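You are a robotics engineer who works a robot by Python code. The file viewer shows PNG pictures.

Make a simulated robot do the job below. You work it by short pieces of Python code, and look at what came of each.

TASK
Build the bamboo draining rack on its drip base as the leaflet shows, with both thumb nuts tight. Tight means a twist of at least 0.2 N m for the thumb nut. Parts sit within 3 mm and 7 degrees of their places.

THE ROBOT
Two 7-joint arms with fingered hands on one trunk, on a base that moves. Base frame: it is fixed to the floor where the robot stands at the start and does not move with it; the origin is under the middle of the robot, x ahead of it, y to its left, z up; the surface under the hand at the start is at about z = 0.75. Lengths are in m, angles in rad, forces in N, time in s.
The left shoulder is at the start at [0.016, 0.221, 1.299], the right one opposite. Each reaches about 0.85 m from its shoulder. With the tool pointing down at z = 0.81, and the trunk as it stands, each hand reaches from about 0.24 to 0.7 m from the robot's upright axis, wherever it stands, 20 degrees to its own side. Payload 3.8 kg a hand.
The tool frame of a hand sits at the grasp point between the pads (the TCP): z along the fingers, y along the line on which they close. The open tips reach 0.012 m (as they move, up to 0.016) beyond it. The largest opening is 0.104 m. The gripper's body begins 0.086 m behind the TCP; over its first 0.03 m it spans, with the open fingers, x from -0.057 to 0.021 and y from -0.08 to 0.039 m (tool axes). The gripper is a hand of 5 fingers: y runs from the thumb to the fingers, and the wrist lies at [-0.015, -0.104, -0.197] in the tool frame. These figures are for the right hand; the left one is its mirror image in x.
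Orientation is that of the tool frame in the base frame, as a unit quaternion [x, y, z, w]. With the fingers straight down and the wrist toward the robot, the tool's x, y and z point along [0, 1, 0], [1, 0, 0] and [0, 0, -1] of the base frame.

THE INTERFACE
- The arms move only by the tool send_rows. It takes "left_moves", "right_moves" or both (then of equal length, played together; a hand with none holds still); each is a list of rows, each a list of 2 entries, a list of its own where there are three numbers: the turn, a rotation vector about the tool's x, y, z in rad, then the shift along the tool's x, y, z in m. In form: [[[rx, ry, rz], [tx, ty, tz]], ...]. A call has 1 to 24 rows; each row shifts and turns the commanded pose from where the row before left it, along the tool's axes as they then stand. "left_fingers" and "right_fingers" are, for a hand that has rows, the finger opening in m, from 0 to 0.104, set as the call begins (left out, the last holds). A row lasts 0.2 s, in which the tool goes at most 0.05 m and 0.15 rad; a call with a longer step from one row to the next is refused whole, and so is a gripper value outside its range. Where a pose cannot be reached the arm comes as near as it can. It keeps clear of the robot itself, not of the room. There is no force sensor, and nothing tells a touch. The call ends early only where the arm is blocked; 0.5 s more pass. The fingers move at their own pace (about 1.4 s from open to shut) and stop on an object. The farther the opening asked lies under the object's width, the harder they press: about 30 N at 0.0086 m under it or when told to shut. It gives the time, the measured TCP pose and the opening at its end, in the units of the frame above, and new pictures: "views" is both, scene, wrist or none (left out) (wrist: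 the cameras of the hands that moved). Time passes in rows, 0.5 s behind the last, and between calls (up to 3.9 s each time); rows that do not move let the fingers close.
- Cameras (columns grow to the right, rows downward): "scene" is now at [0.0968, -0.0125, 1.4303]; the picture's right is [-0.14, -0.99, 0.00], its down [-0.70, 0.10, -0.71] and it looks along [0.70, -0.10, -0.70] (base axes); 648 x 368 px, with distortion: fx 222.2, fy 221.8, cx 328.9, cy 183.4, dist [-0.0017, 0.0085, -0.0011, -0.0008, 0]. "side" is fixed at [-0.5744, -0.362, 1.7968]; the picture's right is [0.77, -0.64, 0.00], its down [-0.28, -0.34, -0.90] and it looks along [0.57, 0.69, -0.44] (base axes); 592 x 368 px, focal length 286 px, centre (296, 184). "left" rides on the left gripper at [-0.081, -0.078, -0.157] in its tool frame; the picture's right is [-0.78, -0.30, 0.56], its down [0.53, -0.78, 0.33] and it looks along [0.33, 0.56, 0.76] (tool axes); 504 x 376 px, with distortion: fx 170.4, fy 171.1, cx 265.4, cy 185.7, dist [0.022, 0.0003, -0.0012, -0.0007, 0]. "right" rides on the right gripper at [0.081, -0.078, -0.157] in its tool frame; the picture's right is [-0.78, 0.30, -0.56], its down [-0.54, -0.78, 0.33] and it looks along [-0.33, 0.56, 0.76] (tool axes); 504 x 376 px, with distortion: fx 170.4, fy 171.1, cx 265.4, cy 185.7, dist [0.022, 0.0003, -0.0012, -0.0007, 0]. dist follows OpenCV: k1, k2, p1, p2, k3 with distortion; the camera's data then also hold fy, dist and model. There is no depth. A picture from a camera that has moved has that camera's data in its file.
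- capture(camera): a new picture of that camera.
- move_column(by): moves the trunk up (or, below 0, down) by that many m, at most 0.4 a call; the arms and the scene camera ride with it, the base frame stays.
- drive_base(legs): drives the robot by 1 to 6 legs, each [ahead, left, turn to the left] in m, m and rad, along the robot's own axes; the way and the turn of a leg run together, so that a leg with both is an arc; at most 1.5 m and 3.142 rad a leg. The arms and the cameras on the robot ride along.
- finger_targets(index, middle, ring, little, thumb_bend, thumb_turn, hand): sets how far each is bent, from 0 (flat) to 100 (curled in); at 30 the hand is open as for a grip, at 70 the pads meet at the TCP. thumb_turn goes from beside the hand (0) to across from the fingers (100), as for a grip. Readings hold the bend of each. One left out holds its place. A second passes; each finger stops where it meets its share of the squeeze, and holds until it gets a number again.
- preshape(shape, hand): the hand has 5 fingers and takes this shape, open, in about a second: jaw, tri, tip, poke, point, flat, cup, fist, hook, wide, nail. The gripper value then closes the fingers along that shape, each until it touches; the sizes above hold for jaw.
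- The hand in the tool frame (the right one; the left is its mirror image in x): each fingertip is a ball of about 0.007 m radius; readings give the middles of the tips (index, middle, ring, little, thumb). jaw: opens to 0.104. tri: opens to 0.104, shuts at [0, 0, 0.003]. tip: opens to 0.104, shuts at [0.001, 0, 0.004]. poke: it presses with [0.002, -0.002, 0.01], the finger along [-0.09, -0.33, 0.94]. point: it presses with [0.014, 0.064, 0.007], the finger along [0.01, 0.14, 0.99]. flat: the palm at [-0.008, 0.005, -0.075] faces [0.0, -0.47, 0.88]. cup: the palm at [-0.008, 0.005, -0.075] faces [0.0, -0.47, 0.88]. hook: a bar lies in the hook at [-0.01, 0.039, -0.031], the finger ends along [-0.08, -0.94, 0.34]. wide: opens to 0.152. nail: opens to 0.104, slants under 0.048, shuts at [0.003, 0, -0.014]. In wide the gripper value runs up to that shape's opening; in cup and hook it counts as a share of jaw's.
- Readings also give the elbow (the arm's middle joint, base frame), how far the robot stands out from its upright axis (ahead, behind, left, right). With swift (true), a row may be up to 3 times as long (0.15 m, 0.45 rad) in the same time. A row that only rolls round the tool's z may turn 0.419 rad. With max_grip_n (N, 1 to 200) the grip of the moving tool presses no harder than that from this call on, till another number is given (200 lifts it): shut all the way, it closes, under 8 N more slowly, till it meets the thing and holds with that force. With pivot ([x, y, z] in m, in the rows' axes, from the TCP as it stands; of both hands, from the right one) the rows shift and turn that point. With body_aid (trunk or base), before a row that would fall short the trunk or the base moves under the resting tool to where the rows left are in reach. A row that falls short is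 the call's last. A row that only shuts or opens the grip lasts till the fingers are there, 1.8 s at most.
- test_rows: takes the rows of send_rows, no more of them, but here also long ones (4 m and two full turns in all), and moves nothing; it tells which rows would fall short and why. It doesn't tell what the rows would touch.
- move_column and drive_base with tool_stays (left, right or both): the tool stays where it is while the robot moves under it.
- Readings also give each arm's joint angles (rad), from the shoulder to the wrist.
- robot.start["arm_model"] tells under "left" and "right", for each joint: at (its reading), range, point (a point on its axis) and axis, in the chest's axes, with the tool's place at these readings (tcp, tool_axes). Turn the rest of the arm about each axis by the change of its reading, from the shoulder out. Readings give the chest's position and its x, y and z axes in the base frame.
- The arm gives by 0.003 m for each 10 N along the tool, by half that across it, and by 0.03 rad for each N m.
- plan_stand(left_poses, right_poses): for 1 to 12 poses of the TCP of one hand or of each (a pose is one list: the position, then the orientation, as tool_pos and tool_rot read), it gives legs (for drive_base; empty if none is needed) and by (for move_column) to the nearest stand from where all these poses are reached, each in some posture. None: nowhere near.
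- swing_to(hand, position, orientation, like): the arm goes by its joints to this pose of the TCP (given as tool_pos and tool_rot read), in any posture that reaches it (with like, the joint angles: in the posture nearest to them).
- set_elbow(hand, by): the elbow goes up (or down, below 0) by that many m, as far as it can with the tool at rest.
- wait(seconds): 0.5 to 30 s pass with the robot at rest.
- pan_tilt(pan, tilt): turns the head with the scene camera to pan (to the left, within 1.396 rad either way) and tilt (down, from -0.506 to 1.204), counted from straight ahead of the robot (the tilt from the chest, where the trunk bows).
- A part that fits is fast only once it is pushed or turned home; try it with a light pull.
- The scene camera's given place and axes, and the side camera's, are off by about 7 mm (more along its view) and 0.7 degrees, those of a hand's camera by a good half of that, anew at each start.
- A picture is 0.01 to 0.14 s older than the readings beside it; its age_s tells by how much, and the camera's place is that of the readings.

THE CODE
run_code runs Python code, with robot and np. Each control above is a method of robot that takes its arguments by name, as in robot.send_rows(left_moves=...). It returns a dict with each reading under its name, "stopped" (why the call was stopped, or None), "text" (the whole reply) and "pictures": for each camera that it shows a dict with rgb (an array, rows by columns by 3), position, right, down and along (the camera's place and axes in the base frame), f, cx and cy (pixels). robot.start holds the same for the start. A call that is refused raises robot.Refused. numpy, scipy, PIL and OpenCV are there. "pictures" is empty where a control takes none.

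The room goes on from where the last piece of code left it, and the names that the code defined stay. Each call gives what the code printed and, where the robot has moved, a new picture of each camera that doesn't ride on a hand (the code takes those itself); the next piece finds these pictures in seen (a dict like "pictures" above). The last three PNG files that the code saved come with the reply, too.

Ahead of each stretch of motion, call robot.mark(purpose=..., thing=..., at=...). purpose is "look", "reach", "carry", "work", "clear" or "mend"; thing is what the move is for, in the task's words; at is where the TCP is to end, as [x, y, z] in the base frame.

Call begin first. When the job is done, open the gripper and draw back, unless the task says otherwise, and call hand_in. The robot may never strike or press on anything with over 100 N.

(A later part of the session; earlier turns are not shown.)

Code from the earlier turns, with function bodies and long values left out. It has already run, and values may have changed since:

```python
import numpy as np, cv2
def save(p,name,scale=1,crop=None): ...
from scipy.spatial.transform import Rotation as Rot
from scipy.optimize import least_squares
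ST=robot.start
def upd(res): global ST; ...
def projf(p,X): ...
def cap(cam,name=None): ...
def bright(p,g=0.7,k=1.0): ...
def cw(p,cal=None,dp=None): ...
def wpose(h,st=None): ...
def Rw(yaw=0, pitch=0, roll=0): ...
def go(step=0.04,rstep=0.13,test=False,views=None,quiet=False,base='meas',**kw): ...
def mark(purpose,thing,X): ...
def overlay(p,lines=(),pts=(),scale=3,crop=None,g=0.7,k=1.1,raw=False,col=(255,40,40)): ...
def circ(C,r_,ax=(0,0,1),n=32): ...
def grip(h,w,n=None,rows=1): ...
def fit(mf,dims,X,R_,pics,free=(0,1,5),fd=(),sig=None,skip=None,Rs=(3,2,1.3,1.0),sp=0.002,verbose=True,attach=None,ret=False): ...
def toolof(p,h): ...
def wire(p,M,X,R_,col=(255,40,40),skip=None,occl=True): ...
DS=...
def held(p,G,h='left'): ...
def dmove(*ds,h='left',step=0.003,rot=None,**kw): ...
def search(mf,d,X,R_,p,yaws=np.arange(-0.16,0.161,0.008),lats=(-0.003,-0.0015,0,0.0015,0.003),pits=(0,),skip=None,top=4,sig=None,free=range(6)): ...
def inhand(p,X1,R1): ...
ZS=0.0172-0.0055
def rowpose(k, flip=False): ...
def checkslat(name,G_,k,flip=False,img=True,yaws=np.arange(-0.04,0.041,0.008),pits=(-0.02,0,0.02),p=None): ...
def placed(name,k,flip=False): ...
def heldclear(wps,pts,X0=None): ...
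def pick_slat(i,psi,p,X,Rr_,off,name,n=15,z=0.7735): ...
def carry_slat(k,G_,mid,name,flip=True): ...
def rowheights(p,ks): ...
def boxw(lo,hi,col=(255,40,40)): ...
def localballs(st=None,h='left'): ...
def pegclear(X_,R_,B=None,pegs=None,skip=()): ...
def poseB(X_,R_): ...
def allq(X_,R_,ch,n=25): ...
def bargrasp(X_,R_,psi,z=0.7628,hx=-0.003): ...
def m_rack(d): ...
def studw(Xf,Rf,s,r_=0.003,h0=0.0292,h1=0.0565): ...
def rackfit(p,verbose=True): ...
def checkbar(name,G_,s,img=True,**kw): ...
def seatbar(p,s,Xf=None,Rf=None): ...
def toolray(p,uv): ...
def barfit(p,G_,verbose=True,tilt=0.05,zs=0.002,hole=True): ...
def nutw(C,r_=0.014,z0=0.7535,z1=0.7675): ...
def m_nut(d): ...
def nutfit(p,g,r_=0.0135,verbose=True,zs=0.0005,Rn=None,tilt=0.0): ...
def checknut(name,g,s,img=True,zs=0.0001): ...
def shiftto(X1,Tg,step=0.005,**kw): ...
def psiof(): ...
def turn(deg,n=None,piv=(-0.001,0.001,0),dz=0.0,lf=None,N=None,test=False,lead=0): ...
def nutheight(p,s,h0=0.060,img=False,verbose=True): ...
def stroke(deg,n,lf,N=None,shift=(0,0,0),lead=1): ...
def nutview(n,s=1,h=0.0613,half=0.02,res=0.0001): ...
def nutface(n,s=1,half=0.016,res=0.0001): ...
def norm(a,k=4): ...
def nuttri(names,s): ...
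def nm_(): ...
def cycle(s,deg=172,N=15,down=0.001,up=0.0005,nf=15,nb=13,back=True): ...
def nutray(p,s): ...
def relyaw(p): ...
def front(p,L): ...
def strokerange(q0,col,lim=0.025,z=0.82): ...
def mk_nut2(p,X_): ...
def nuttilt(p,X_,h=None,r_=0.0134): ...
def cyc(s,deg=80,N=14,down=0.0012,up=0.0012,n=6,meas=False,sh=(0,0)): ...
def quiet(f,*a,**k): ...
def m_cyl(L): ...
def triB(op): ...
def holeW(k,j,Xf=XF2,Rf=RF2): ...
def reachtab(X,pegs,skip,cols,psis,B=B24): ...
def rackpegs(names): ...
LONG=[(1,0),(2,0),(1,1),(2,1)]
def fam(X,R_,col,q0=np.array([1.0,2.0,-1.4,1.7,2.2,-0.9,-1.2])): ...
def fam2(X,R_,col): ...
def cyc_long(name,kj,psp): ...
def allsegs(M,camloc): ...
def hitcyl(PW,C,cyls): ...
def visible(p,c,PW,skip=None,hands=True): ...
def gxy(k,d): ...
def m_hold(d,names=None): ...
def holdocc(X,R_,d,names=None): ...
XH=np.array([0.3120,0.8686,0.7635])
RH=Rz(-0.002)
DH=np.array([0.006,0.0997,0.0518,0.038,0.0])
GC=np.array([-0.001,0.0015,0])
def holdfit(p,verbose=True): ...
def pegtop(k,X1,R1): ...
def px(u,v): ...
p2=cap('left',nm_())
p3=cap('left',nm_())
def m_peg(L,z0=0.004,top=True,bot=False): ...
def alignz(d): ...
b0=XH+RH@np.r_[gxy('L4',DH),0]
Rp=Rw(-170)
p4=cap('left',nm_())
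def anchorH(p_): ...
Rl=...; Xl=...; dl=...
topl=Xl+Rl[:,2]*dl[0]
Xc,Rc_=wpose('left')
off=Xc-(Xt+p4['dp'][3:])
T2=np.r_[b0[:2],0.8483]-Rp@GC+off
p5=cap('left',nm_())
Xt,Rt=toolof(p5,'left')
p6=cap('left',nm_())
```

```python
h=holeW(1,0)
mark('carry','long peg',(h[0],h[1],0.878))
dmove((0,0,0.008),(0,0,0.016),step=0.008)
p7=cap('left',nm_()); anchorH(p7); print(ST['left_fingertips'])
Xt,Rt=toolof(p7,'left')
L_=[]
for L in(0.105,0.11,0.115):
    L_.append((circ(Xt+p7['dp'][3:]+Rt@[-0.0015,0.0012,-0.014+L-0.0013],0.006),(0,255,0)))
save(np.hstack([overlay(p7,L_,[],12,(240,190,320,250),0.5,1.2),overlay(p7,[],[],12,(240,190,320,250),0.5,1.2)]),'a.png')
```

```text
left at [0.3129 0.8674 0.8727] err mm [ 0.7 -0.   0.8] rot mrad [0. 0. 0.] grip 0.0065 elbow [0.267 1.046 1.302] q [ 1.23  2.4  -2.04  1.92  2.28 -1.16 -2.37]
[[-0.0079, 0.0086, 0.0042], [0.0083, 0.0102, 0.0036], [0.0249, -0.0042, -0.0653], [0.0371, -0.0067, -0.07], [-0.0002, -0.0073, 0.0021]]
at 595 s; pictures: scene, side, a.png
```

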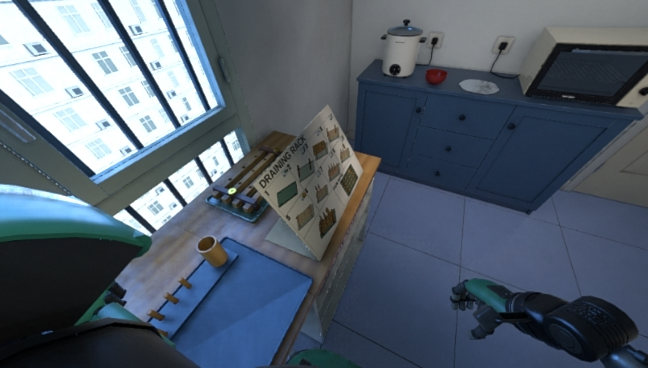

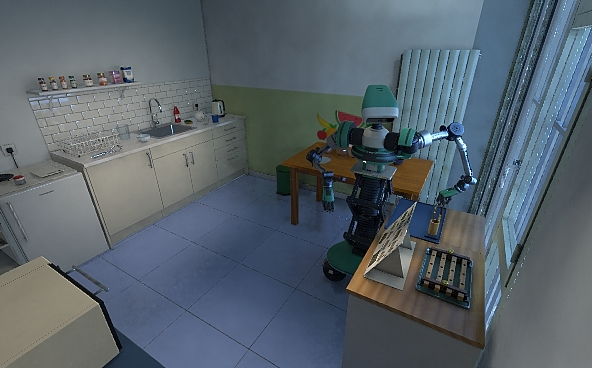

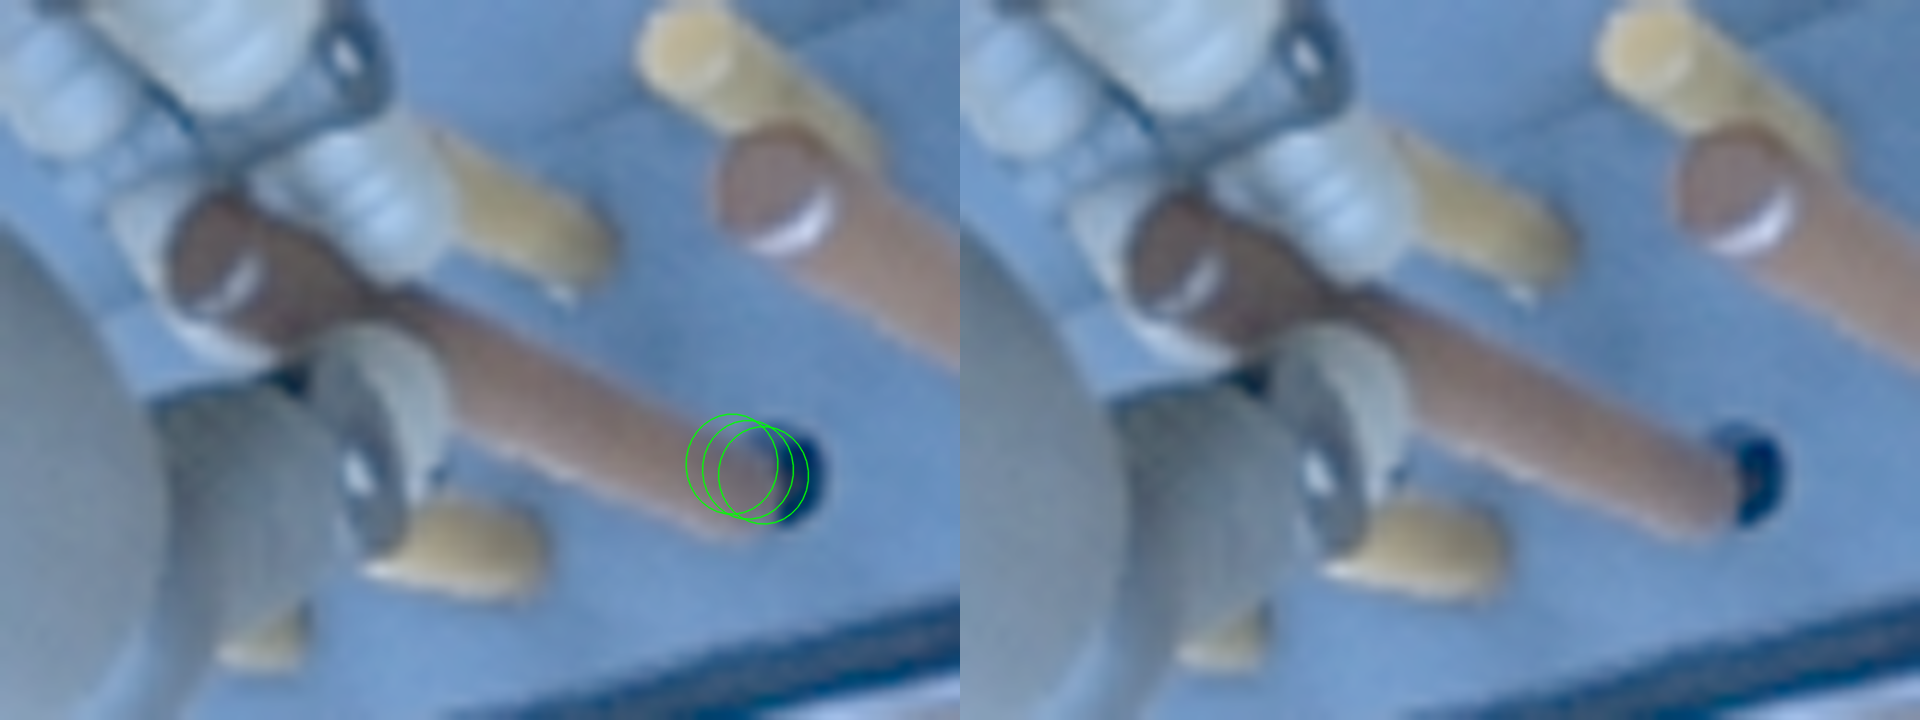

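```python
r8=robot.capture(camera='left'); print({k:v for k,v in r8.items() if k in('time','left_fingertips','left_grip_width')}); 
p8=cap('left',nm_())
def pegheld(p,G0,L,verbose=True,fd=(),sig=None):
    """pose of the held peg (origin: its foot, z up along it) in the tool frame"""
    X_,R_,d=fit(m_peg(L,0.003,True,True),[L],G0[0],G0[1],[p],free=(0,1,2,3,4),fd=fd,sig=sig or [.004,.004,.001,.04,.04,.04,.004],Rs=(4,3,2,1.3,1),sp=0.001,attach='left',skip='held',verbose=False)
    top=X_+R_[:,2]*d[0]; g=X_+R_[:,2]*(0.003-X_[2])/R_[2,2]
    if verbose: print('foot',(X_*1e3).round(1),'grip',(g*1e3).round(1),'top',(top*1e3).round(1),'L %.1f'%(d[0]*1e3),'tilt',np.degrees(R_[:2,2]).round(2))
    return X_,R_
def Gfrom(foot,top): return np.array(foot,float),alignz(np.array(top)-np.array(foot))
for p_ in(p7,p8):
    p_.pop('dp',None); p_.pop('cyls',None)
    for L in(0.106,0.108,0.11):
        G=pegheld(p_,Gfrom([-0.001,-0.003,L-0.014],[-0.001,0.004,-0.014]),L)
save(np.hstack([overlay(p_,wire(p_,m_peg(L,0.003,True,True)([L]),*held(p_,G),skip='held'),[],12,(240,190,320,250),0.5,1.2) for p_ in(p7,p8)]),'a.png')
```

```text
{}
foot [ 0.7 -2.8 92.6] grip [1.8 4.9 3. ] top [  2.    6.3 -13. ] L 106.0 tilt [0.74 4.93]
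foot [ 1.2 -2.3 94.3] grip [1.7 4.8 3. ] top [  1.8   6.1 -13.3] L 108.0 tilt [0.32 4.47]
foot [ 1.7 -1.9 96.2] grip [1.7 4.7 3. ] top [  1.7   5.9 -13.5] L 110.0 tilt [-0.03  4.07]
foot [ 0.5 -2.9 92.3] grip [1.7 4.7 3. ] top [  1.9   6.1 -13.3] L 106.0 tilt [0.77 4.83]
foot [ 1.1 -2.4 94.1] grip [1.6 4.6 3. ] top [  1.7   5.9 -13.5] L 108.0 tilt [0.35 4.38]
foot [ 1.6 -1.9 96. ] grip [1.6 4.6 3. ] top [  1.6   5.7 -13.7] L 110.0 tilt [-0.04  3.96]
at 595 s; pictures: a.png
```

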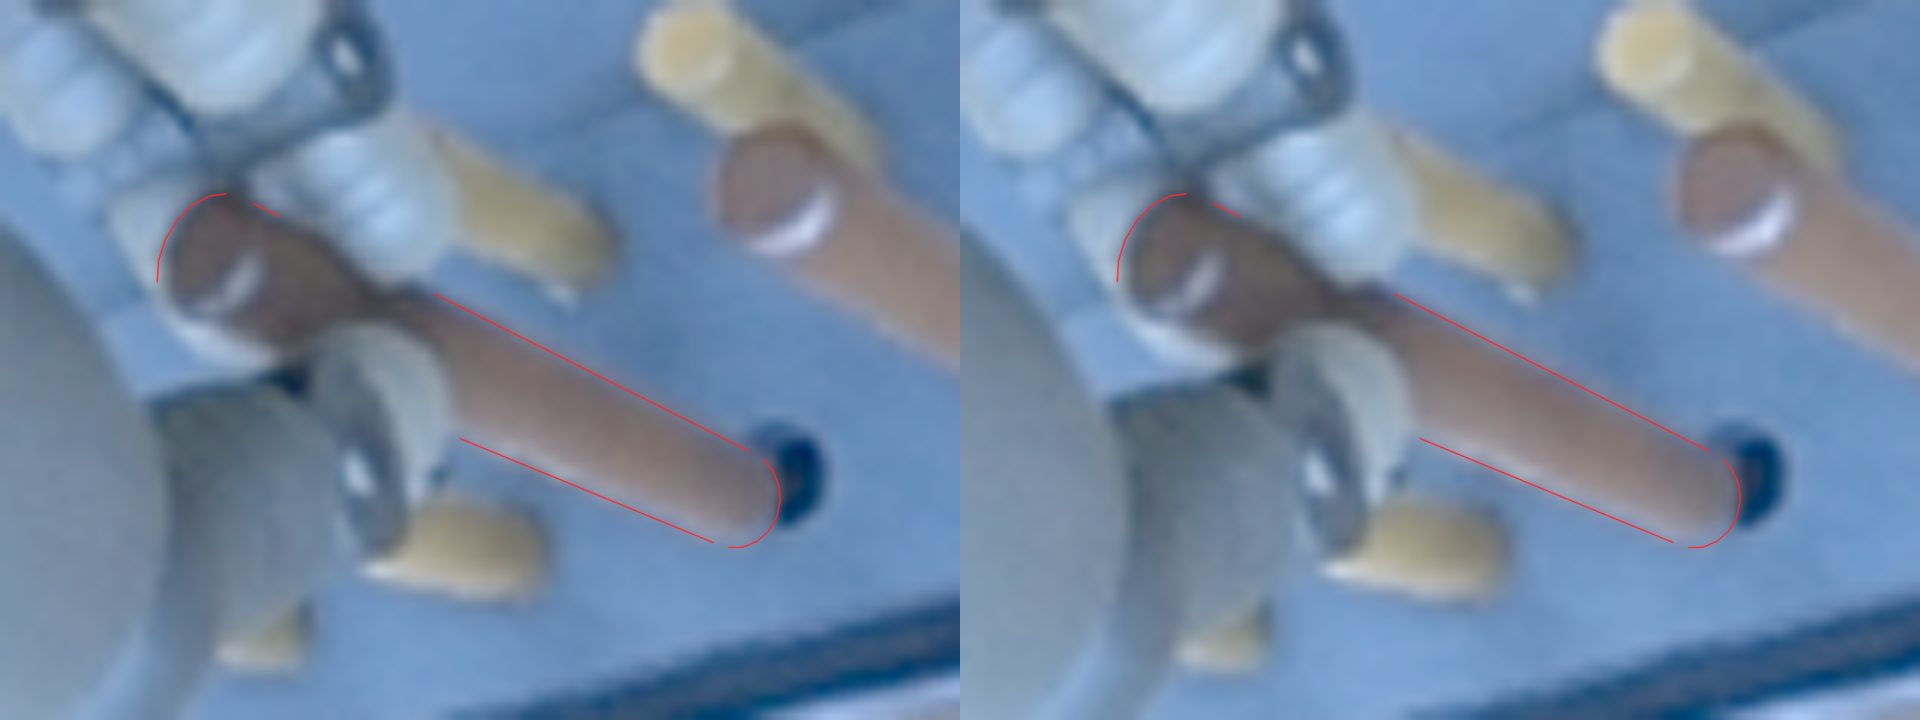

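```python
upd(robot.wait(seconds=1.0)); print(ST['left_grip_width'],ST['left_bend'],ST['left_fingertips'])
p9=cap('left',nm_())
G=pegheld(p9,G,0.11)
save(np.hstack([overlay(p_,wire(p_,m_peg(L,0.003,True,True)([L]),*held(p_,G),skip='held'),[],12,(240,190,320,250),0.5,1.2) for p_ in(p8,p9)]),'a.png')
```

```text
0.0057 [69.0, 69.0, 100.0, 100.0, 68.0, 100.0] [[-0.0088, 0.0097, 0.0037], [0.0083, 0.0102, 0.0036], [0.0242, -0.0039, -0.0661], [0.0371, -0.0067, -0.07], [-0.0002, -0.0073, 0.0021]]
foot [ 1.8 -0.3 96.1] grip [1.5 4.4 3. ] top [  1.4   5.2 -13.8] L 110.0 tilt [-0.23  2.85]
at 596 s; pictures: scene, side, a.png
```

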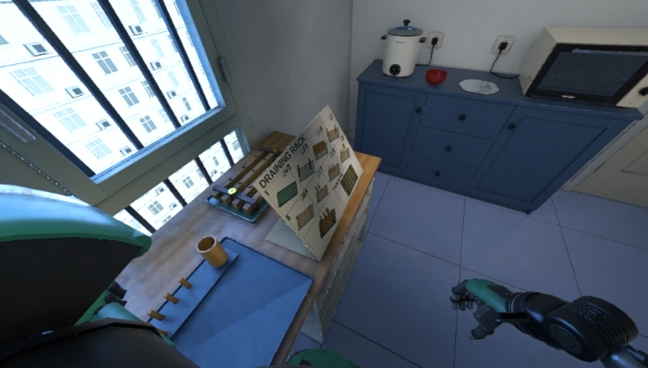

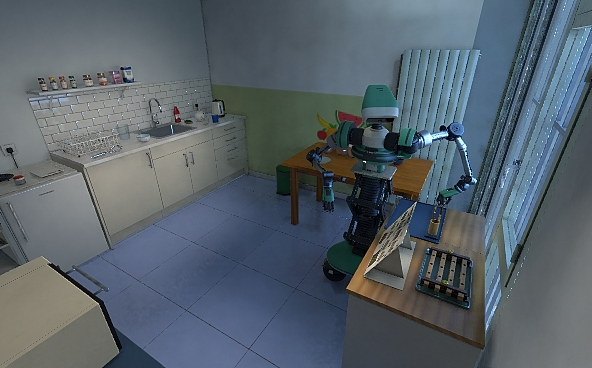

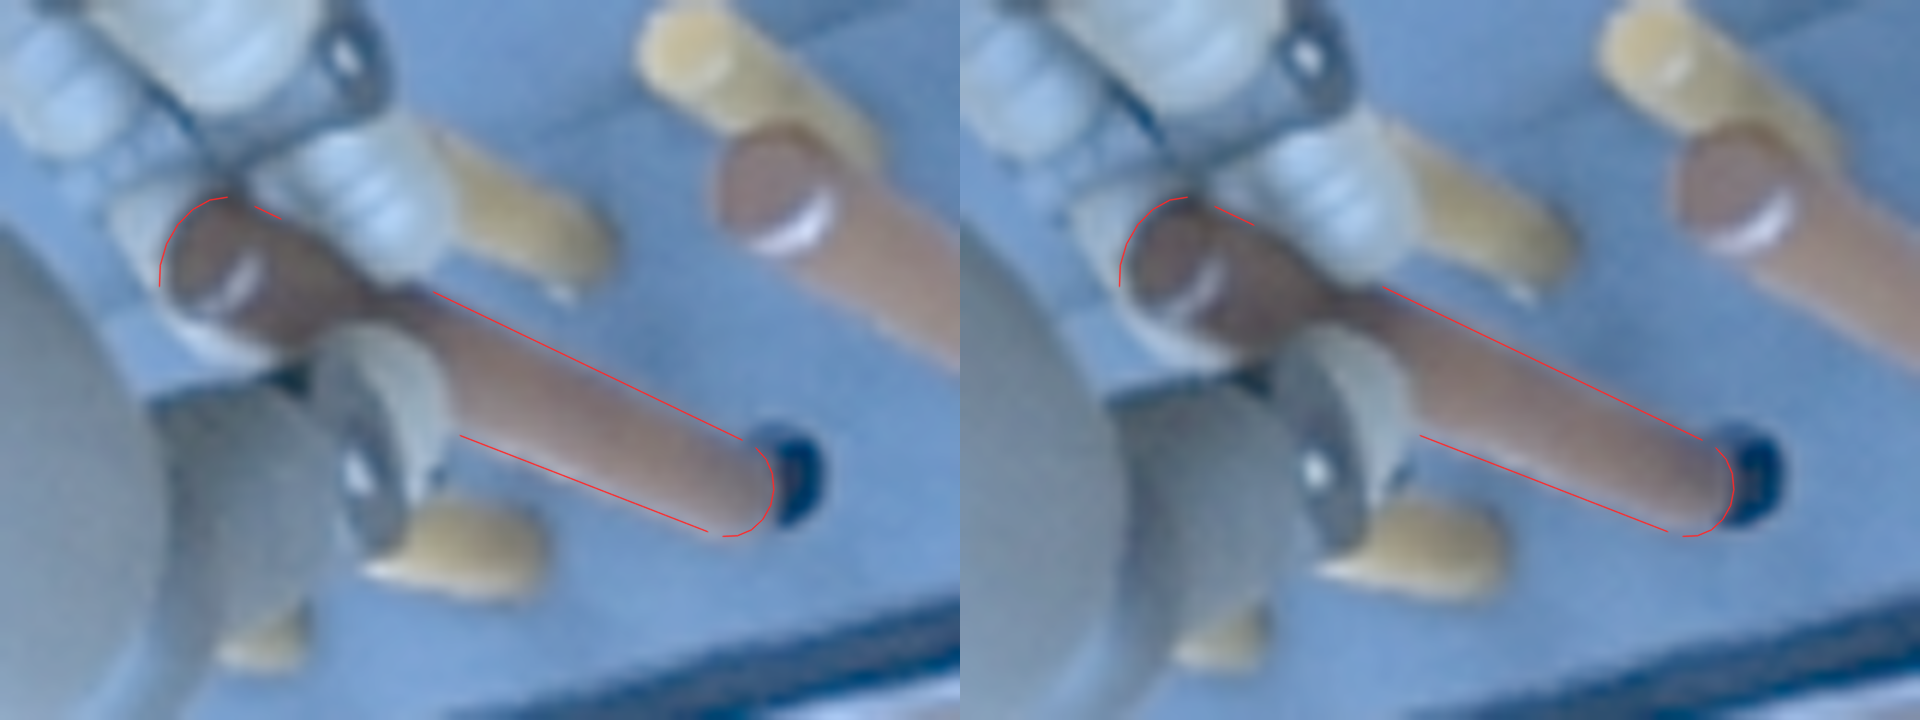

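```python
h=holeW(1,0); R_=Rw(-72); Tf=np.array([h[0],h[1],0.807])-R_@np.array([0.0,0.001,0.096])
wp=[((0.345,0.858,0.895),Rw(-168),0.02),((0.36,0.80,0.915),Rw(-160)),((0.37,0.62,0.925),Rw(-130)),((h[0]-0.008,h[1]+0.06,0.925),Rw(-80)),(Tf,R_,0.025)]
if go(left=wp,test=True):
    go(left=wp)
    p=cap('left',nm_()); print(ST['left_fingertips'])
    G=pegheld(p,G,0.11)
    save(bright(p),'b.png',2)
    save(overlay(p,wire(p,m_peg(L,0.003,True,True)([L]),*held(p,G),skip='held'),[],12,(240,190,330,260),0.6,1.1),'a.png')
```

```text
TEST 20 rows: ['every row is in reach']
left at [0.4707 0.3373 0.8995] err mm [ 0.4  2.6 -3.5] rot mrad [4. 1. 2.] grip 0.0057 elbow [0.302 0.719 1.178] q [ 1.19  1.12 -1.33  0.74  1.65 -0.69 -0.13]
[[-0.0088, 0.0097, 0.0037], [0.0083, 0.0102, 0.0036], [0.0249, -0.0045, -0.063], [0.036, -0.0069, -0.0678], [0.0006, -0.0092, 0.0029]]
foot [ 5.9  6.6 96.7] grip [ 9.7 12.6  3. ] top [ 10.3  13.7 -13. ] L 110.0 tilt [2.29 3.67]
at 600 s; pictures: scene, side, b.png, a.png
```

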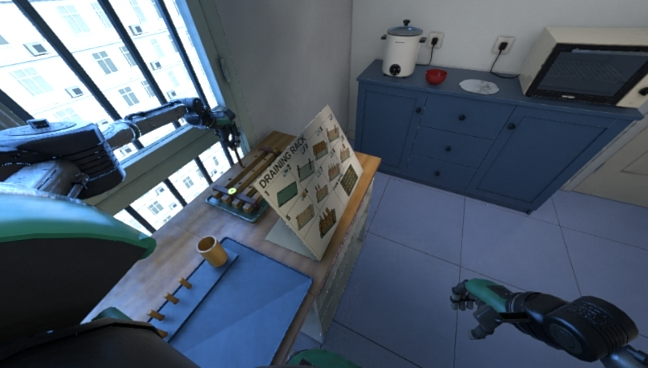

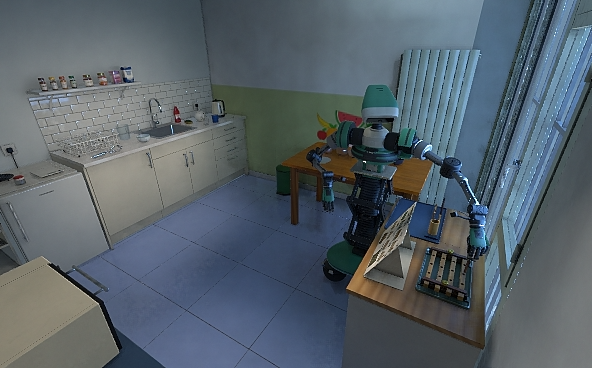

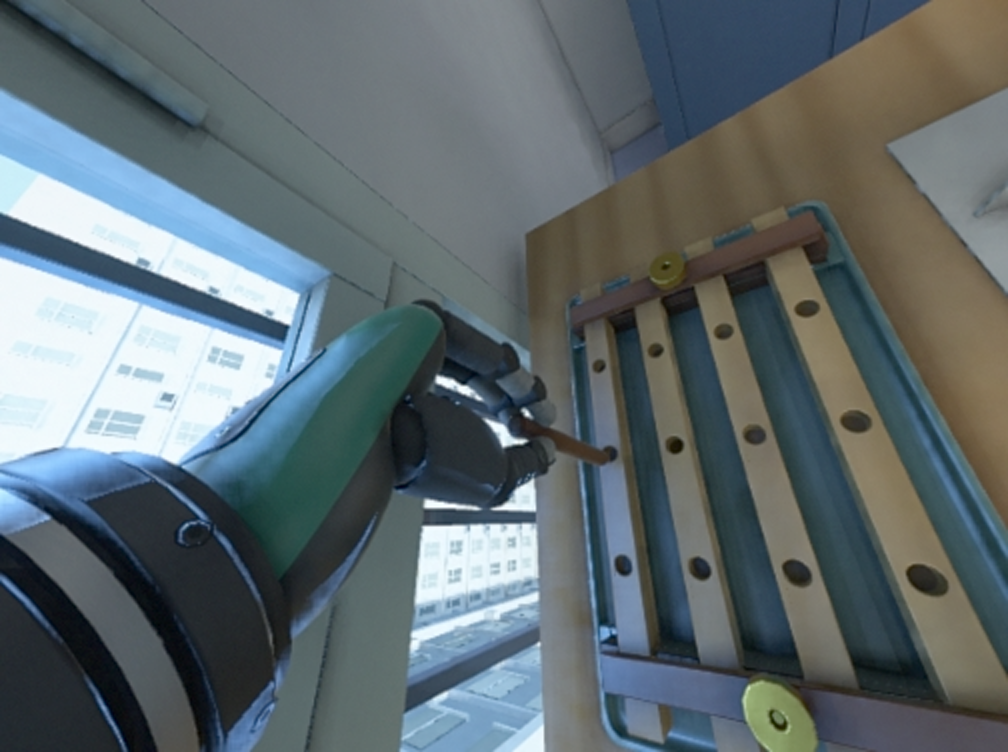

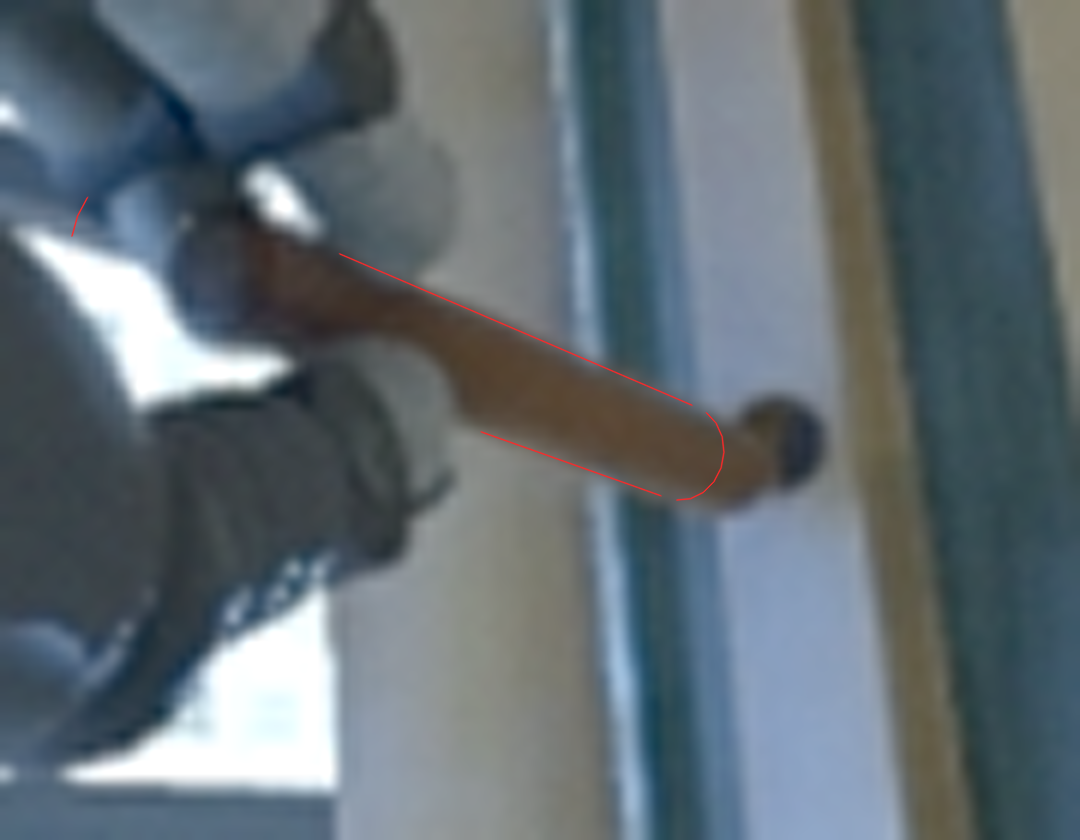

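```python
from scipy.special import ndtr
from scipy.spatial import ConvexHull
def circ(C,r_,ax=(0,0,1),n=32):
    ax=np.array(ax,float); ax/=np.linalg.norm(ax); a=np.cross(ax,[1,0,0] if abs(ax[0])<.9 else [0,1,0]);a/=np.linalg.norm(a);b=np.cross(ax,a);t=np.linspace(0,2*np.pi,n+1)
    return np.array(C)+r_*(np.outer(np.cos(t),a)+np.outer(np.sin(t),b))
def sdpoly(P2,uv):
    E=ConvexHull(P2).equations; return -(uv@E[:,:2].T+E[:,2]).max(1)
FILLED=set(); HOFF={}
def m_rack2(d):
    M=m_rack(d); S_=[M['segs']]
    for k in(1,2,3,4):
        for j in(1,0,-1):
            if (k,j) in FILLED or (k,j)==CUR[0]: continue
            P_=circ([(2.5-k)*0.048,j*0.075,ZS+DS[2]+0.00005],0.0062,n=16); S_.append(np.stack([P_[:-1],P_[1:]],1))
    return dict(segs=np.vstack(S_),boxes=M['boxes'],cyl=[])
CUR=[None]; PLEN={'L':0.1075,'p':0.0596}
def rackfit2(p,G=None,L=None,verbose=True):
    p['cyls']=[(holeW(*kj),holeW(*kj)+[0,0,(PLEN['L'] if kj in LONG else PLEN['p'])-0.018],0.008) for kj in FILLED]
    if G is not None: Xh,Rh=held(p,G); p['cyls'].append((Xh,Xh+Rh[:,2]*L,0.008))
    X1,R1=rackfit(p,False)
    X1,R1,_=fit(m_rack2,[0.],X1,R1,[p],free=range(6),skip='rack',sig=[.003,.003,.002,.008,.008,.008],verbose=verbose,Rs=(1.6,1.2,1.0)); p['cyls']=p['cyls'][:len(FILLED)]
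    return X1,R1
def footfit(p,kj,Xf,Rf,foot,g,sig=0.62,rad=13,img=True,fixhole=0.0004):
    """foot,g: foot and grip point of the held peg in the tool frame. Fits foot xy and hole xy to the picture."""
    c=cw(p); Xt,Rt=toolof(p,'left'); H0=holeW(*kj,Xf,Rf); im=np.sqrt(p['rgb'].astype(float)/255)*255
    u0=(projf(c,[Xt+Rt@foot])[0]+projf(c,[H0])[0])/2; yy,xx=np.mgrid[int(u0[1])-rad:int(u0[1])+rad+1,int(u0[0])-rad:int(u0[0])+rad+1]
    uv=np.c_[xx.ravel(),yy.ravel()].astype(float); I=im[yy.ravel(),xx.ravel()]
    sl=sdpoly(projf(c,[H0+Rf@[a*DS[1]/2,b*0.04,0] for a in(1,-1) for b in(1,-1)]),uv); w=np.clip(sl-0.8,0,1)*(np.linalg.norm(uv-u0,axis=1)<rad)
    def geo(x):
        f=foot+[x[0],x[1],0]; ax=(g-f)/np.linalg.norm(g-f); F=Xt+Rt@f; A=Rt@ax; H=H0+Rf@[x[2],x[3],0]
        return projf(c,np.vstack([circ(F+A*0.0013,0.006,A,24),circ(F+A*0.05,0.006,A,24)])),projf(c,circ(H,0.0062,n=24)),projf(c,circ(H-Rf[:,2]*0.015,0.0062,n=24)),projf(c,[F,F+A*0.05])
    def model(x):
        P_,Hh,Hb,axl=geo(x); ap=ndtr(sdpoly(P_,uv)/sig); ah=ndtr(sdpoly(Hh,uv)/sig); ab=ndtr(sdpoly(Hb,uv)/sig)
        t=(axl[1]-axl[0])/np.linalg.norm(axl[1]-axl[0]); s=np.clip((uv-axl[0])@[-t[1],t[0]]/4.5,-1.1,1.1); a=(uv-axl[0])@t/10; e=(uv-u0)/rad; bg=(1-ap)*(1-ah)
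        A=np.c_[ap,ap*s,ap*s*s,ap*a,bg,bg*e[:,0],bg*e[:,1],bg*(e**2).sum(1),(1-ap)*ah*(1-ab),(1-ap)*ah*ab]
        lam=np.diag([0,.3,.5,.5,0,.2,.2,.3,0.02,0.02]); co=np.linalg.lstsq(np.vstack([A*w[:,None],lam]),np.vstack([I*w[:,None],np.zeros((10,3))]),rcond=None)[0]
        return A@co
    def f(x): return np.r_[((model(x)-I)*w[:,None]).ravel()/8,x[2:]/fixhole,x[:2]/0.004]
    best=None
    for dr in(-0.003,-0.0015,0,0.0015,0.003):
        s=least_squares(f,[dr*.72,dr*.69,0,0],x_scale=1e-3,diff_step=None,max_nfev=20,loss='soft_l1')
        if best is None or s.cost<best.cost: best=s
    x=best.x; f_=foot+[x[0],x[1],0]; H=H0+Rf@[x[2],x[3],0]; rms=np.sqrt((((model(x)-I)**2).mean(1)*w).sum()/w.sum())
    out=None
    if img:
        n=2*rad+1; k=14; up=lambda a:cv2.resize(np.clip(a.reshape(n,n,3),0,255).astype(np.uint8),None,fx=k,fy=k,interpolation=cv2.INTER_CUBIC)
        a=up(I); b=a.copy(); P_,Hh,Hb,_=geo(x); o=np.array([xx[0,0],yy[0,0]])
        for Q,col in((P_[ConvexHull(P_).vertices],(255,0,0)),(Hh,(0,255,0))): cv2.polylines(b,[(((Q-o+.5)*k-.5)*16).astype(np.int32)],True,col,1,cv2.LINE_AA,4)
        out=np.hstack([a,b,up(model(x)*(w[:,None]>0))])
    print('foot in tool',(f_*1e3).round(1),'hole shift',(x[2:]*1e3).round(1),'rms %.1f'%rms,'foot-hole (W)',((Xt+Rt@f_-H)*1e3).round(1),'tilt',np.degrees((Rf.T@Rt@(g-f_))[:2]/np.linalg.norm(g-f_)).round(1))
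    return f_,H,out
CUR[0]=(1,0); gpt=np.array([0.0004,0.0033,0.003]); foot=np.array([0.,0.,PLEN['L']-0.014])
Xf,Rf=rackfit2(p,Gfrom(foot,gpt),PLEN['L']); print(Xf,Rot.from_matrix(Rf).as_rotvec())
f_,H,im=footfit(p,(1,0),Xf,Rf,foot,gpt); save(im,'a.png')
save(overlay(p,wire(p,m_rack2([0]),Xf,Rf,skip='rack'),[],4,(270,90,504,376)),'b.png')
```

```text
fit d [-0.   0.  -0.  -0.2  0.1 -0. ] dims [0.] sd [0.  0.1 0.1 1.2 1.4 0.3] n/med [(2158, 0.23)]
[0.3973 0.3349 0.7605] [-0.002   0.0014 -0.0112]
foot in tool [ 0.6  1.6 93.5] hole shift [-0.1  0. ] rms 5.0 foot-hole (W) [ 3.2  4.1 10.6] tilt [ 0.3 -1.3]
at 600 s; pictures: a.png, b.png
```

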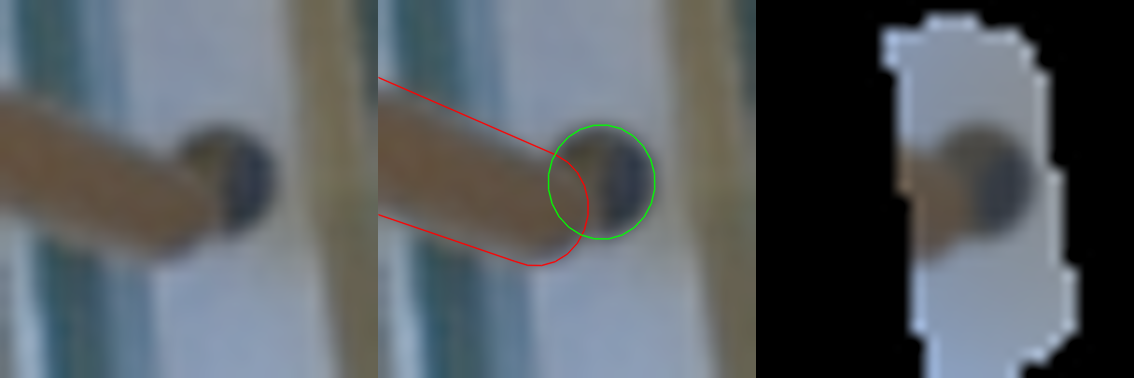

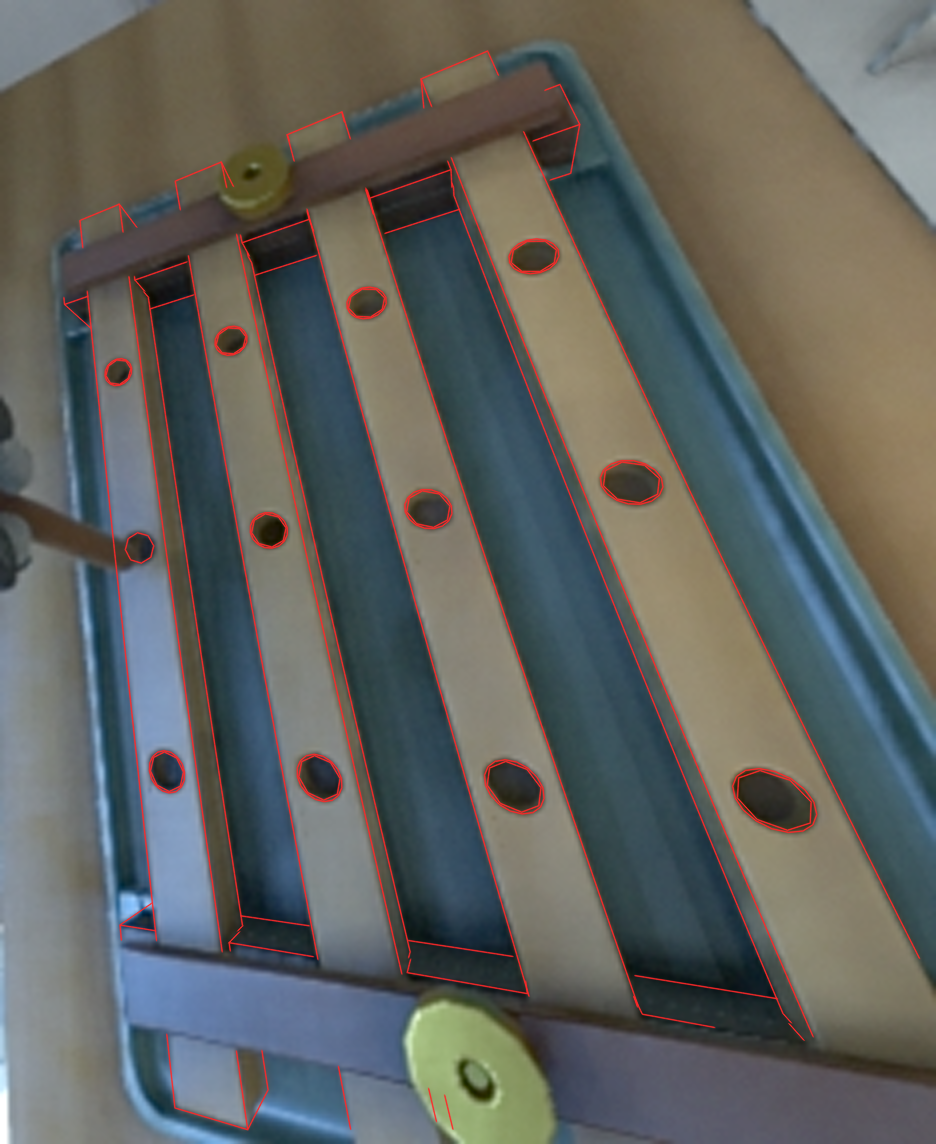

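```python
def footstep(p,f_,H,dz,step=0.005):
    Xt,Rt=toolof(p,'left'); d=H+[0,0,dz]-(Xt+Rt@f_); print('move',(d*1e3).round(1)); dmove(tuple(d),step=step)
def look(kj,foot,L,g=None,name=True):
    p=cap('left',nm_()); g=gpt if g is None else g; Xf,Rf=rackfit2(p,Gfrom(foot,g),L,False); f_,H,im=footfit(p,kj,Xf,Rf,foot,g); p['rf']=(Xf,Rf); return p,f_,H,im
footstep(p,f_,H,0.004)
p,f_,H,im=look((1,0),f_,PLEN['L']); save(im,'a.png')
```

```text
move [-3.2 -4.1 -6.6]
left at [0.4684 0.3318 0.8946] err mm [ 1.3  1.1 -1.8] rot mrad [-3.  0.  3.] grip 0.0057 elbow [0.299 0.716 1.177] q [ 1.18  1.1  -1.33  0.73  1.65 -0.67 -0.14]
foot in tool [ 1.   1.7 93.5] hole shift [-0.6 -0.1] rms 5.1 foot-hole (W) [ 1.3 -0.6  3.9] tilt [-0.  -0.9]
at 601 s; pictures: scene, side, a.png
```

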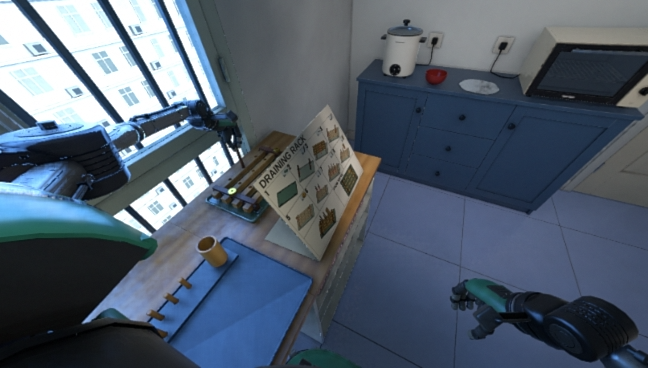

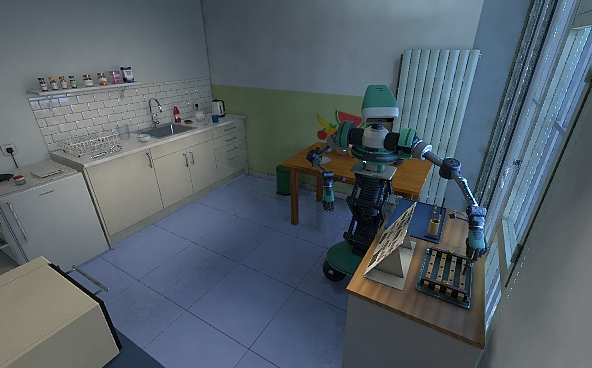

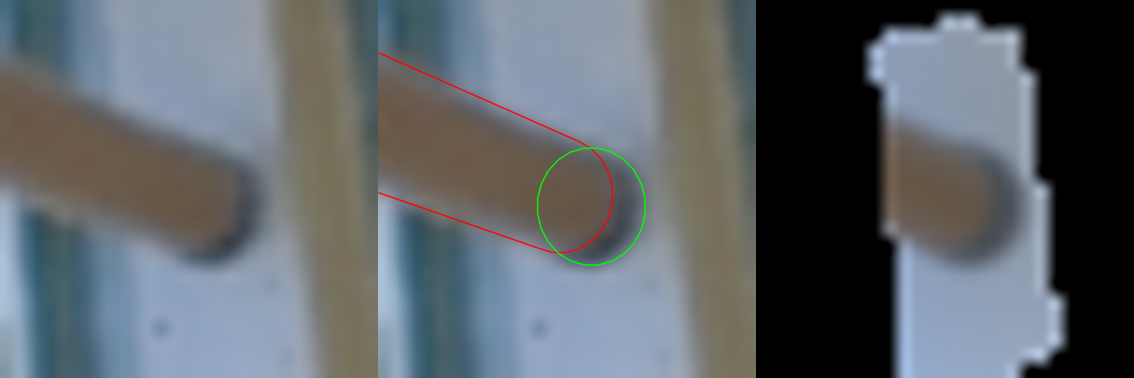

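```python
dmove((-0.0008,0.0005,-0.001),(0,0,-0.0065),step=0.003)
pa=p; p,f2,H,im=look((1,0),f_,PLEN['L'])
save(np.vstack([np.hstack([overlay(q,[],[],7,(240,190,321,250),0.6,1.1) for q in (pa,p)]),im]),'a.png')
```

```text
left at [0.4673 0.3318 0.8864] err mm [ 1.   0.7 -2.5] rot mrad [-0.  0. -3.] grip 0.0057 elbow [0.295 0.713 1.173] q [ 1.16  1.09 -1.32  0.71  1.66 -0.66 -0.15]
foot in tool [ 2.7  1.6 93.5] hole shift [-5.2 -1. ] rms 4.4 foot-hole (W) [ 6.   0.5 -3.7] tilt [-1.  -1.4]
at 603 s; pictures: scene, side, a.png
```

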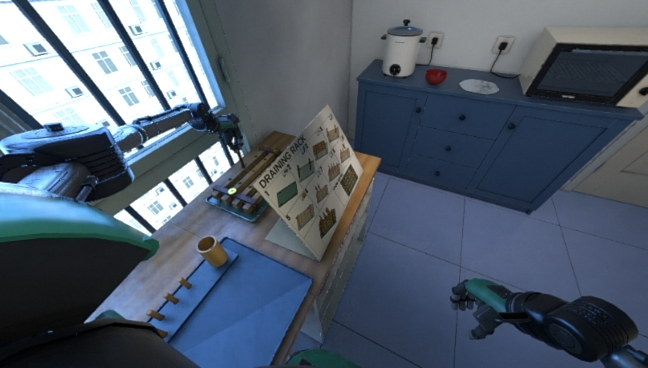

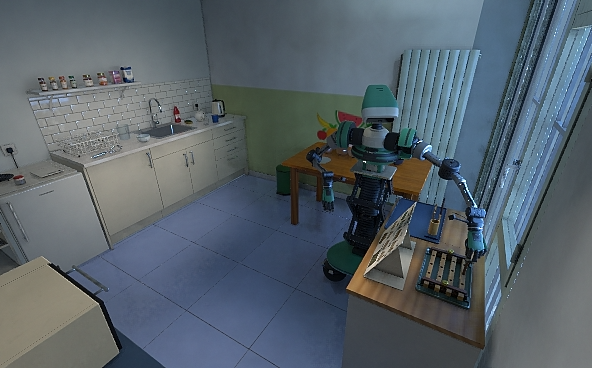

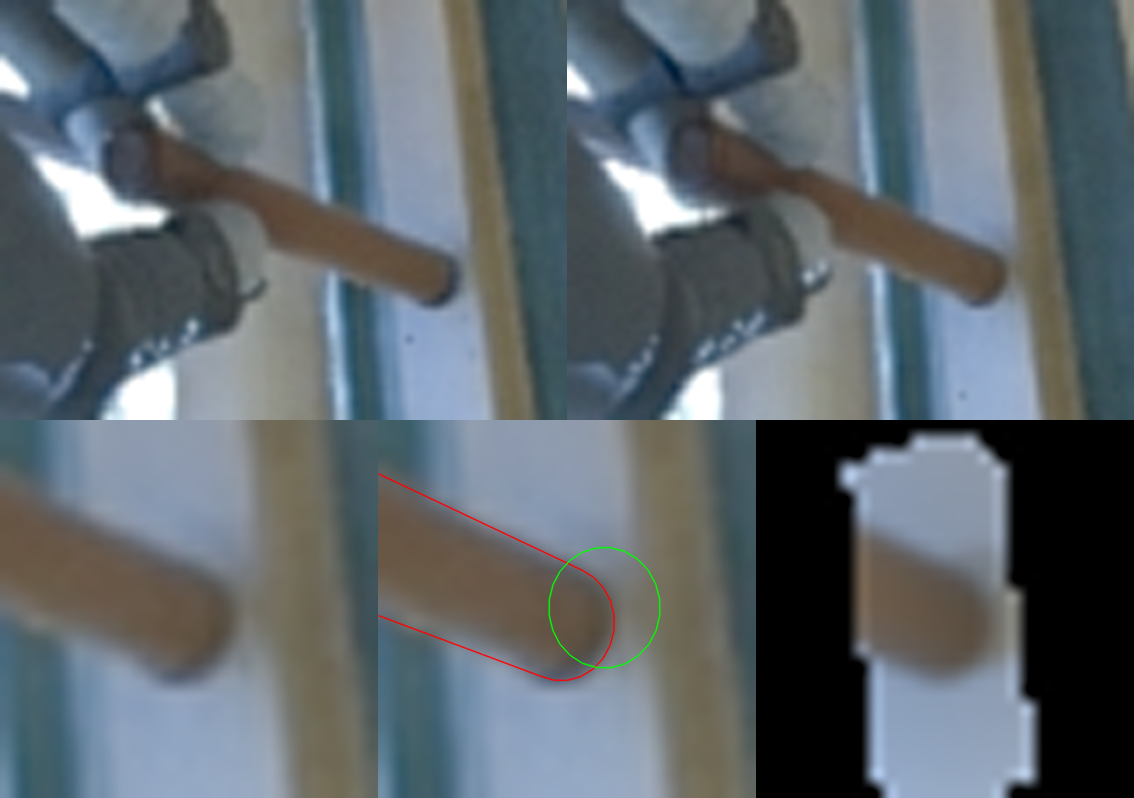

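```python
def tool_over(p,kj,G=None,L=0.1075):
    Xf,Rf=rackfit2(p,G,L,False); Xt,Rt=toolof(p,'left'); p['rf']=(Xf,Rf); return Rf.T@(Xt-holeW(*kj,Xf,Rf))
G=Gfrom(f_,gpt)
print('tool over hole',(tool_over(p,(1,0),G)*1e3).round(1))
mark('work','long peg',wpose('left')[0]-[0,0,0.014])
pa=p; dmove((0,0,-0.0125),step=0.003); p=cap('left',nm_())
print('tool over hole',(tool_over(p,(1,0),G)*1e3).round(1),ST['left_fingertips'])
save(np.hstack([overlay(q,[],[],11,(240,190,321,250),0.6,1.1) for q in (pa,p)]),'a.png')
```

```text
tool over hole [-2.3  0.4 89.8]
left at [0.4677 0.3318 0.8759] err mm [ 1.4  0.7 -0.5] rot mrad [-1.  1.  3.] grip 0.0058 elbow [0.294 0.711 1.165] q [ 1.14  1.06 -1.31  0.67  1.68 -0.64 -0.18]
tool over hole [-2.4  0.3 80.1] [[-0.0089, 0.0079, 0.004], [0.0097, 0.01, 0.0026], [0.0252, -0.0047, -0.0647], [0.0376, -0.0048, -0.0698], [0.0005, -0.0091, 0.0011]]
at 604 s; pictures: scene, side, a.png
```

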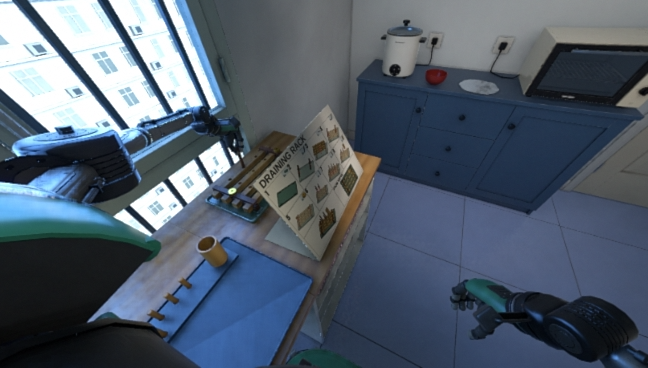

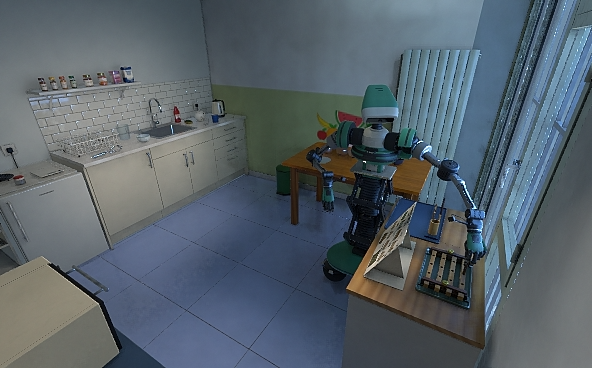

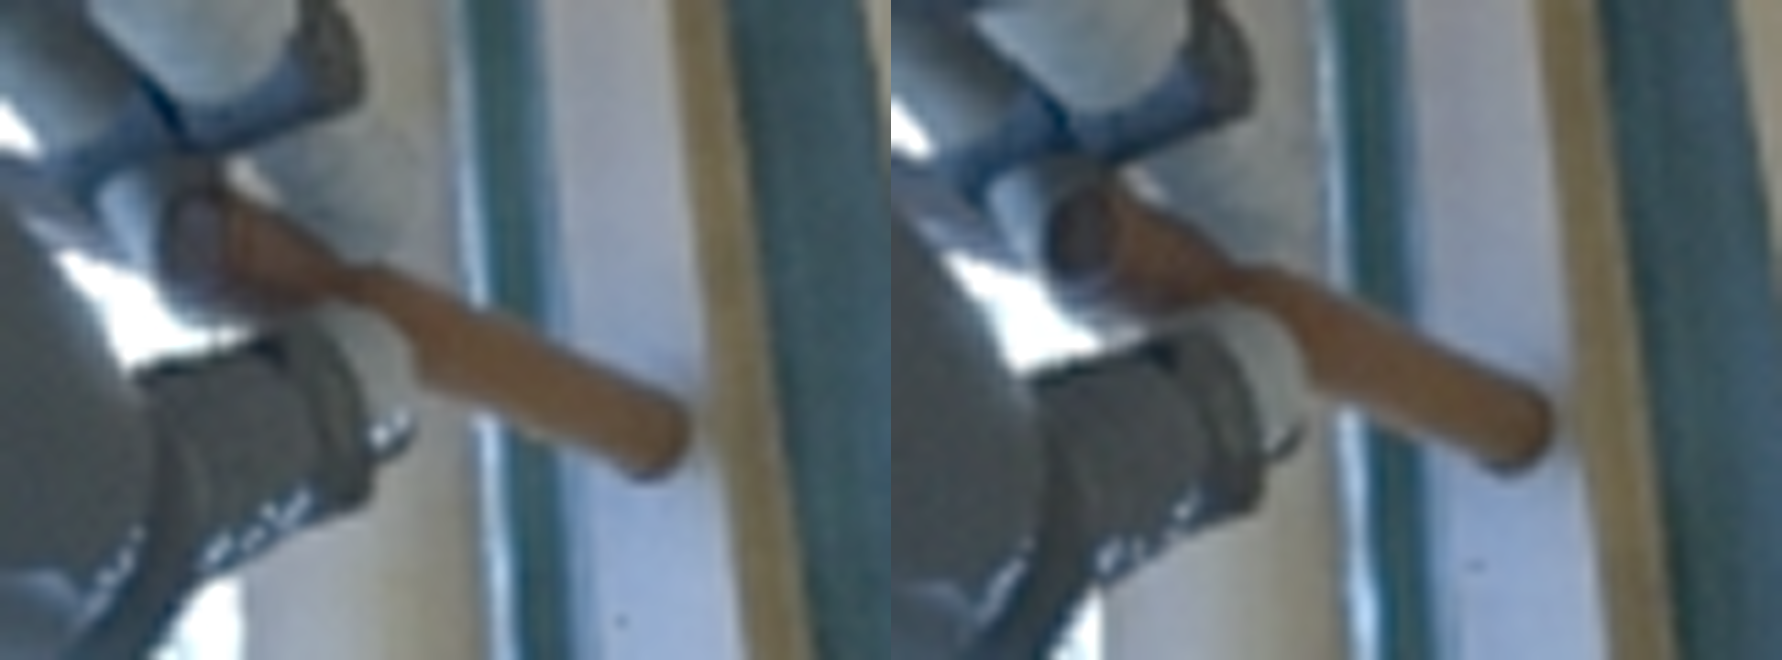

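```python
pa=p; dmove((0.001,0.0025,-0.002),(0,0,-0.003),step=0.003); p=cap('left',nm_())
print('tool over hole',(tool_over(p,(1,0),G)*1e3).round(1),ST['left_fingertips'],ST['left_grip_width'])
save(np.hstack([overlay(q,[],[],11,(240,190,321,250),0.6,1.1) for q in (pa,p)]),'a.png')
```

```text
left at [0.4697 0.335  0.8708] err mm [ 2.5  1.3 -0.6] rot mrad [ 3. -3. -3.] grip 0.0056 elbow [0.293 0.711 1.163] q [ 1.13  1.06 -1.31  0.66  1.68 -0.64 -0.19]
tool over hole [-1.1  3.  74.9] [[-0.0095, 0.0089, 0.0047], [0.0097, 0.01, 0.0026], [0.0254, -0.0053, -0.0628], [0.0363, -0.0075, -0.0679], [0.001, -0.0084, 0.0032]] 0.0056
at 605 s; pictures: scene, side, a.png
```

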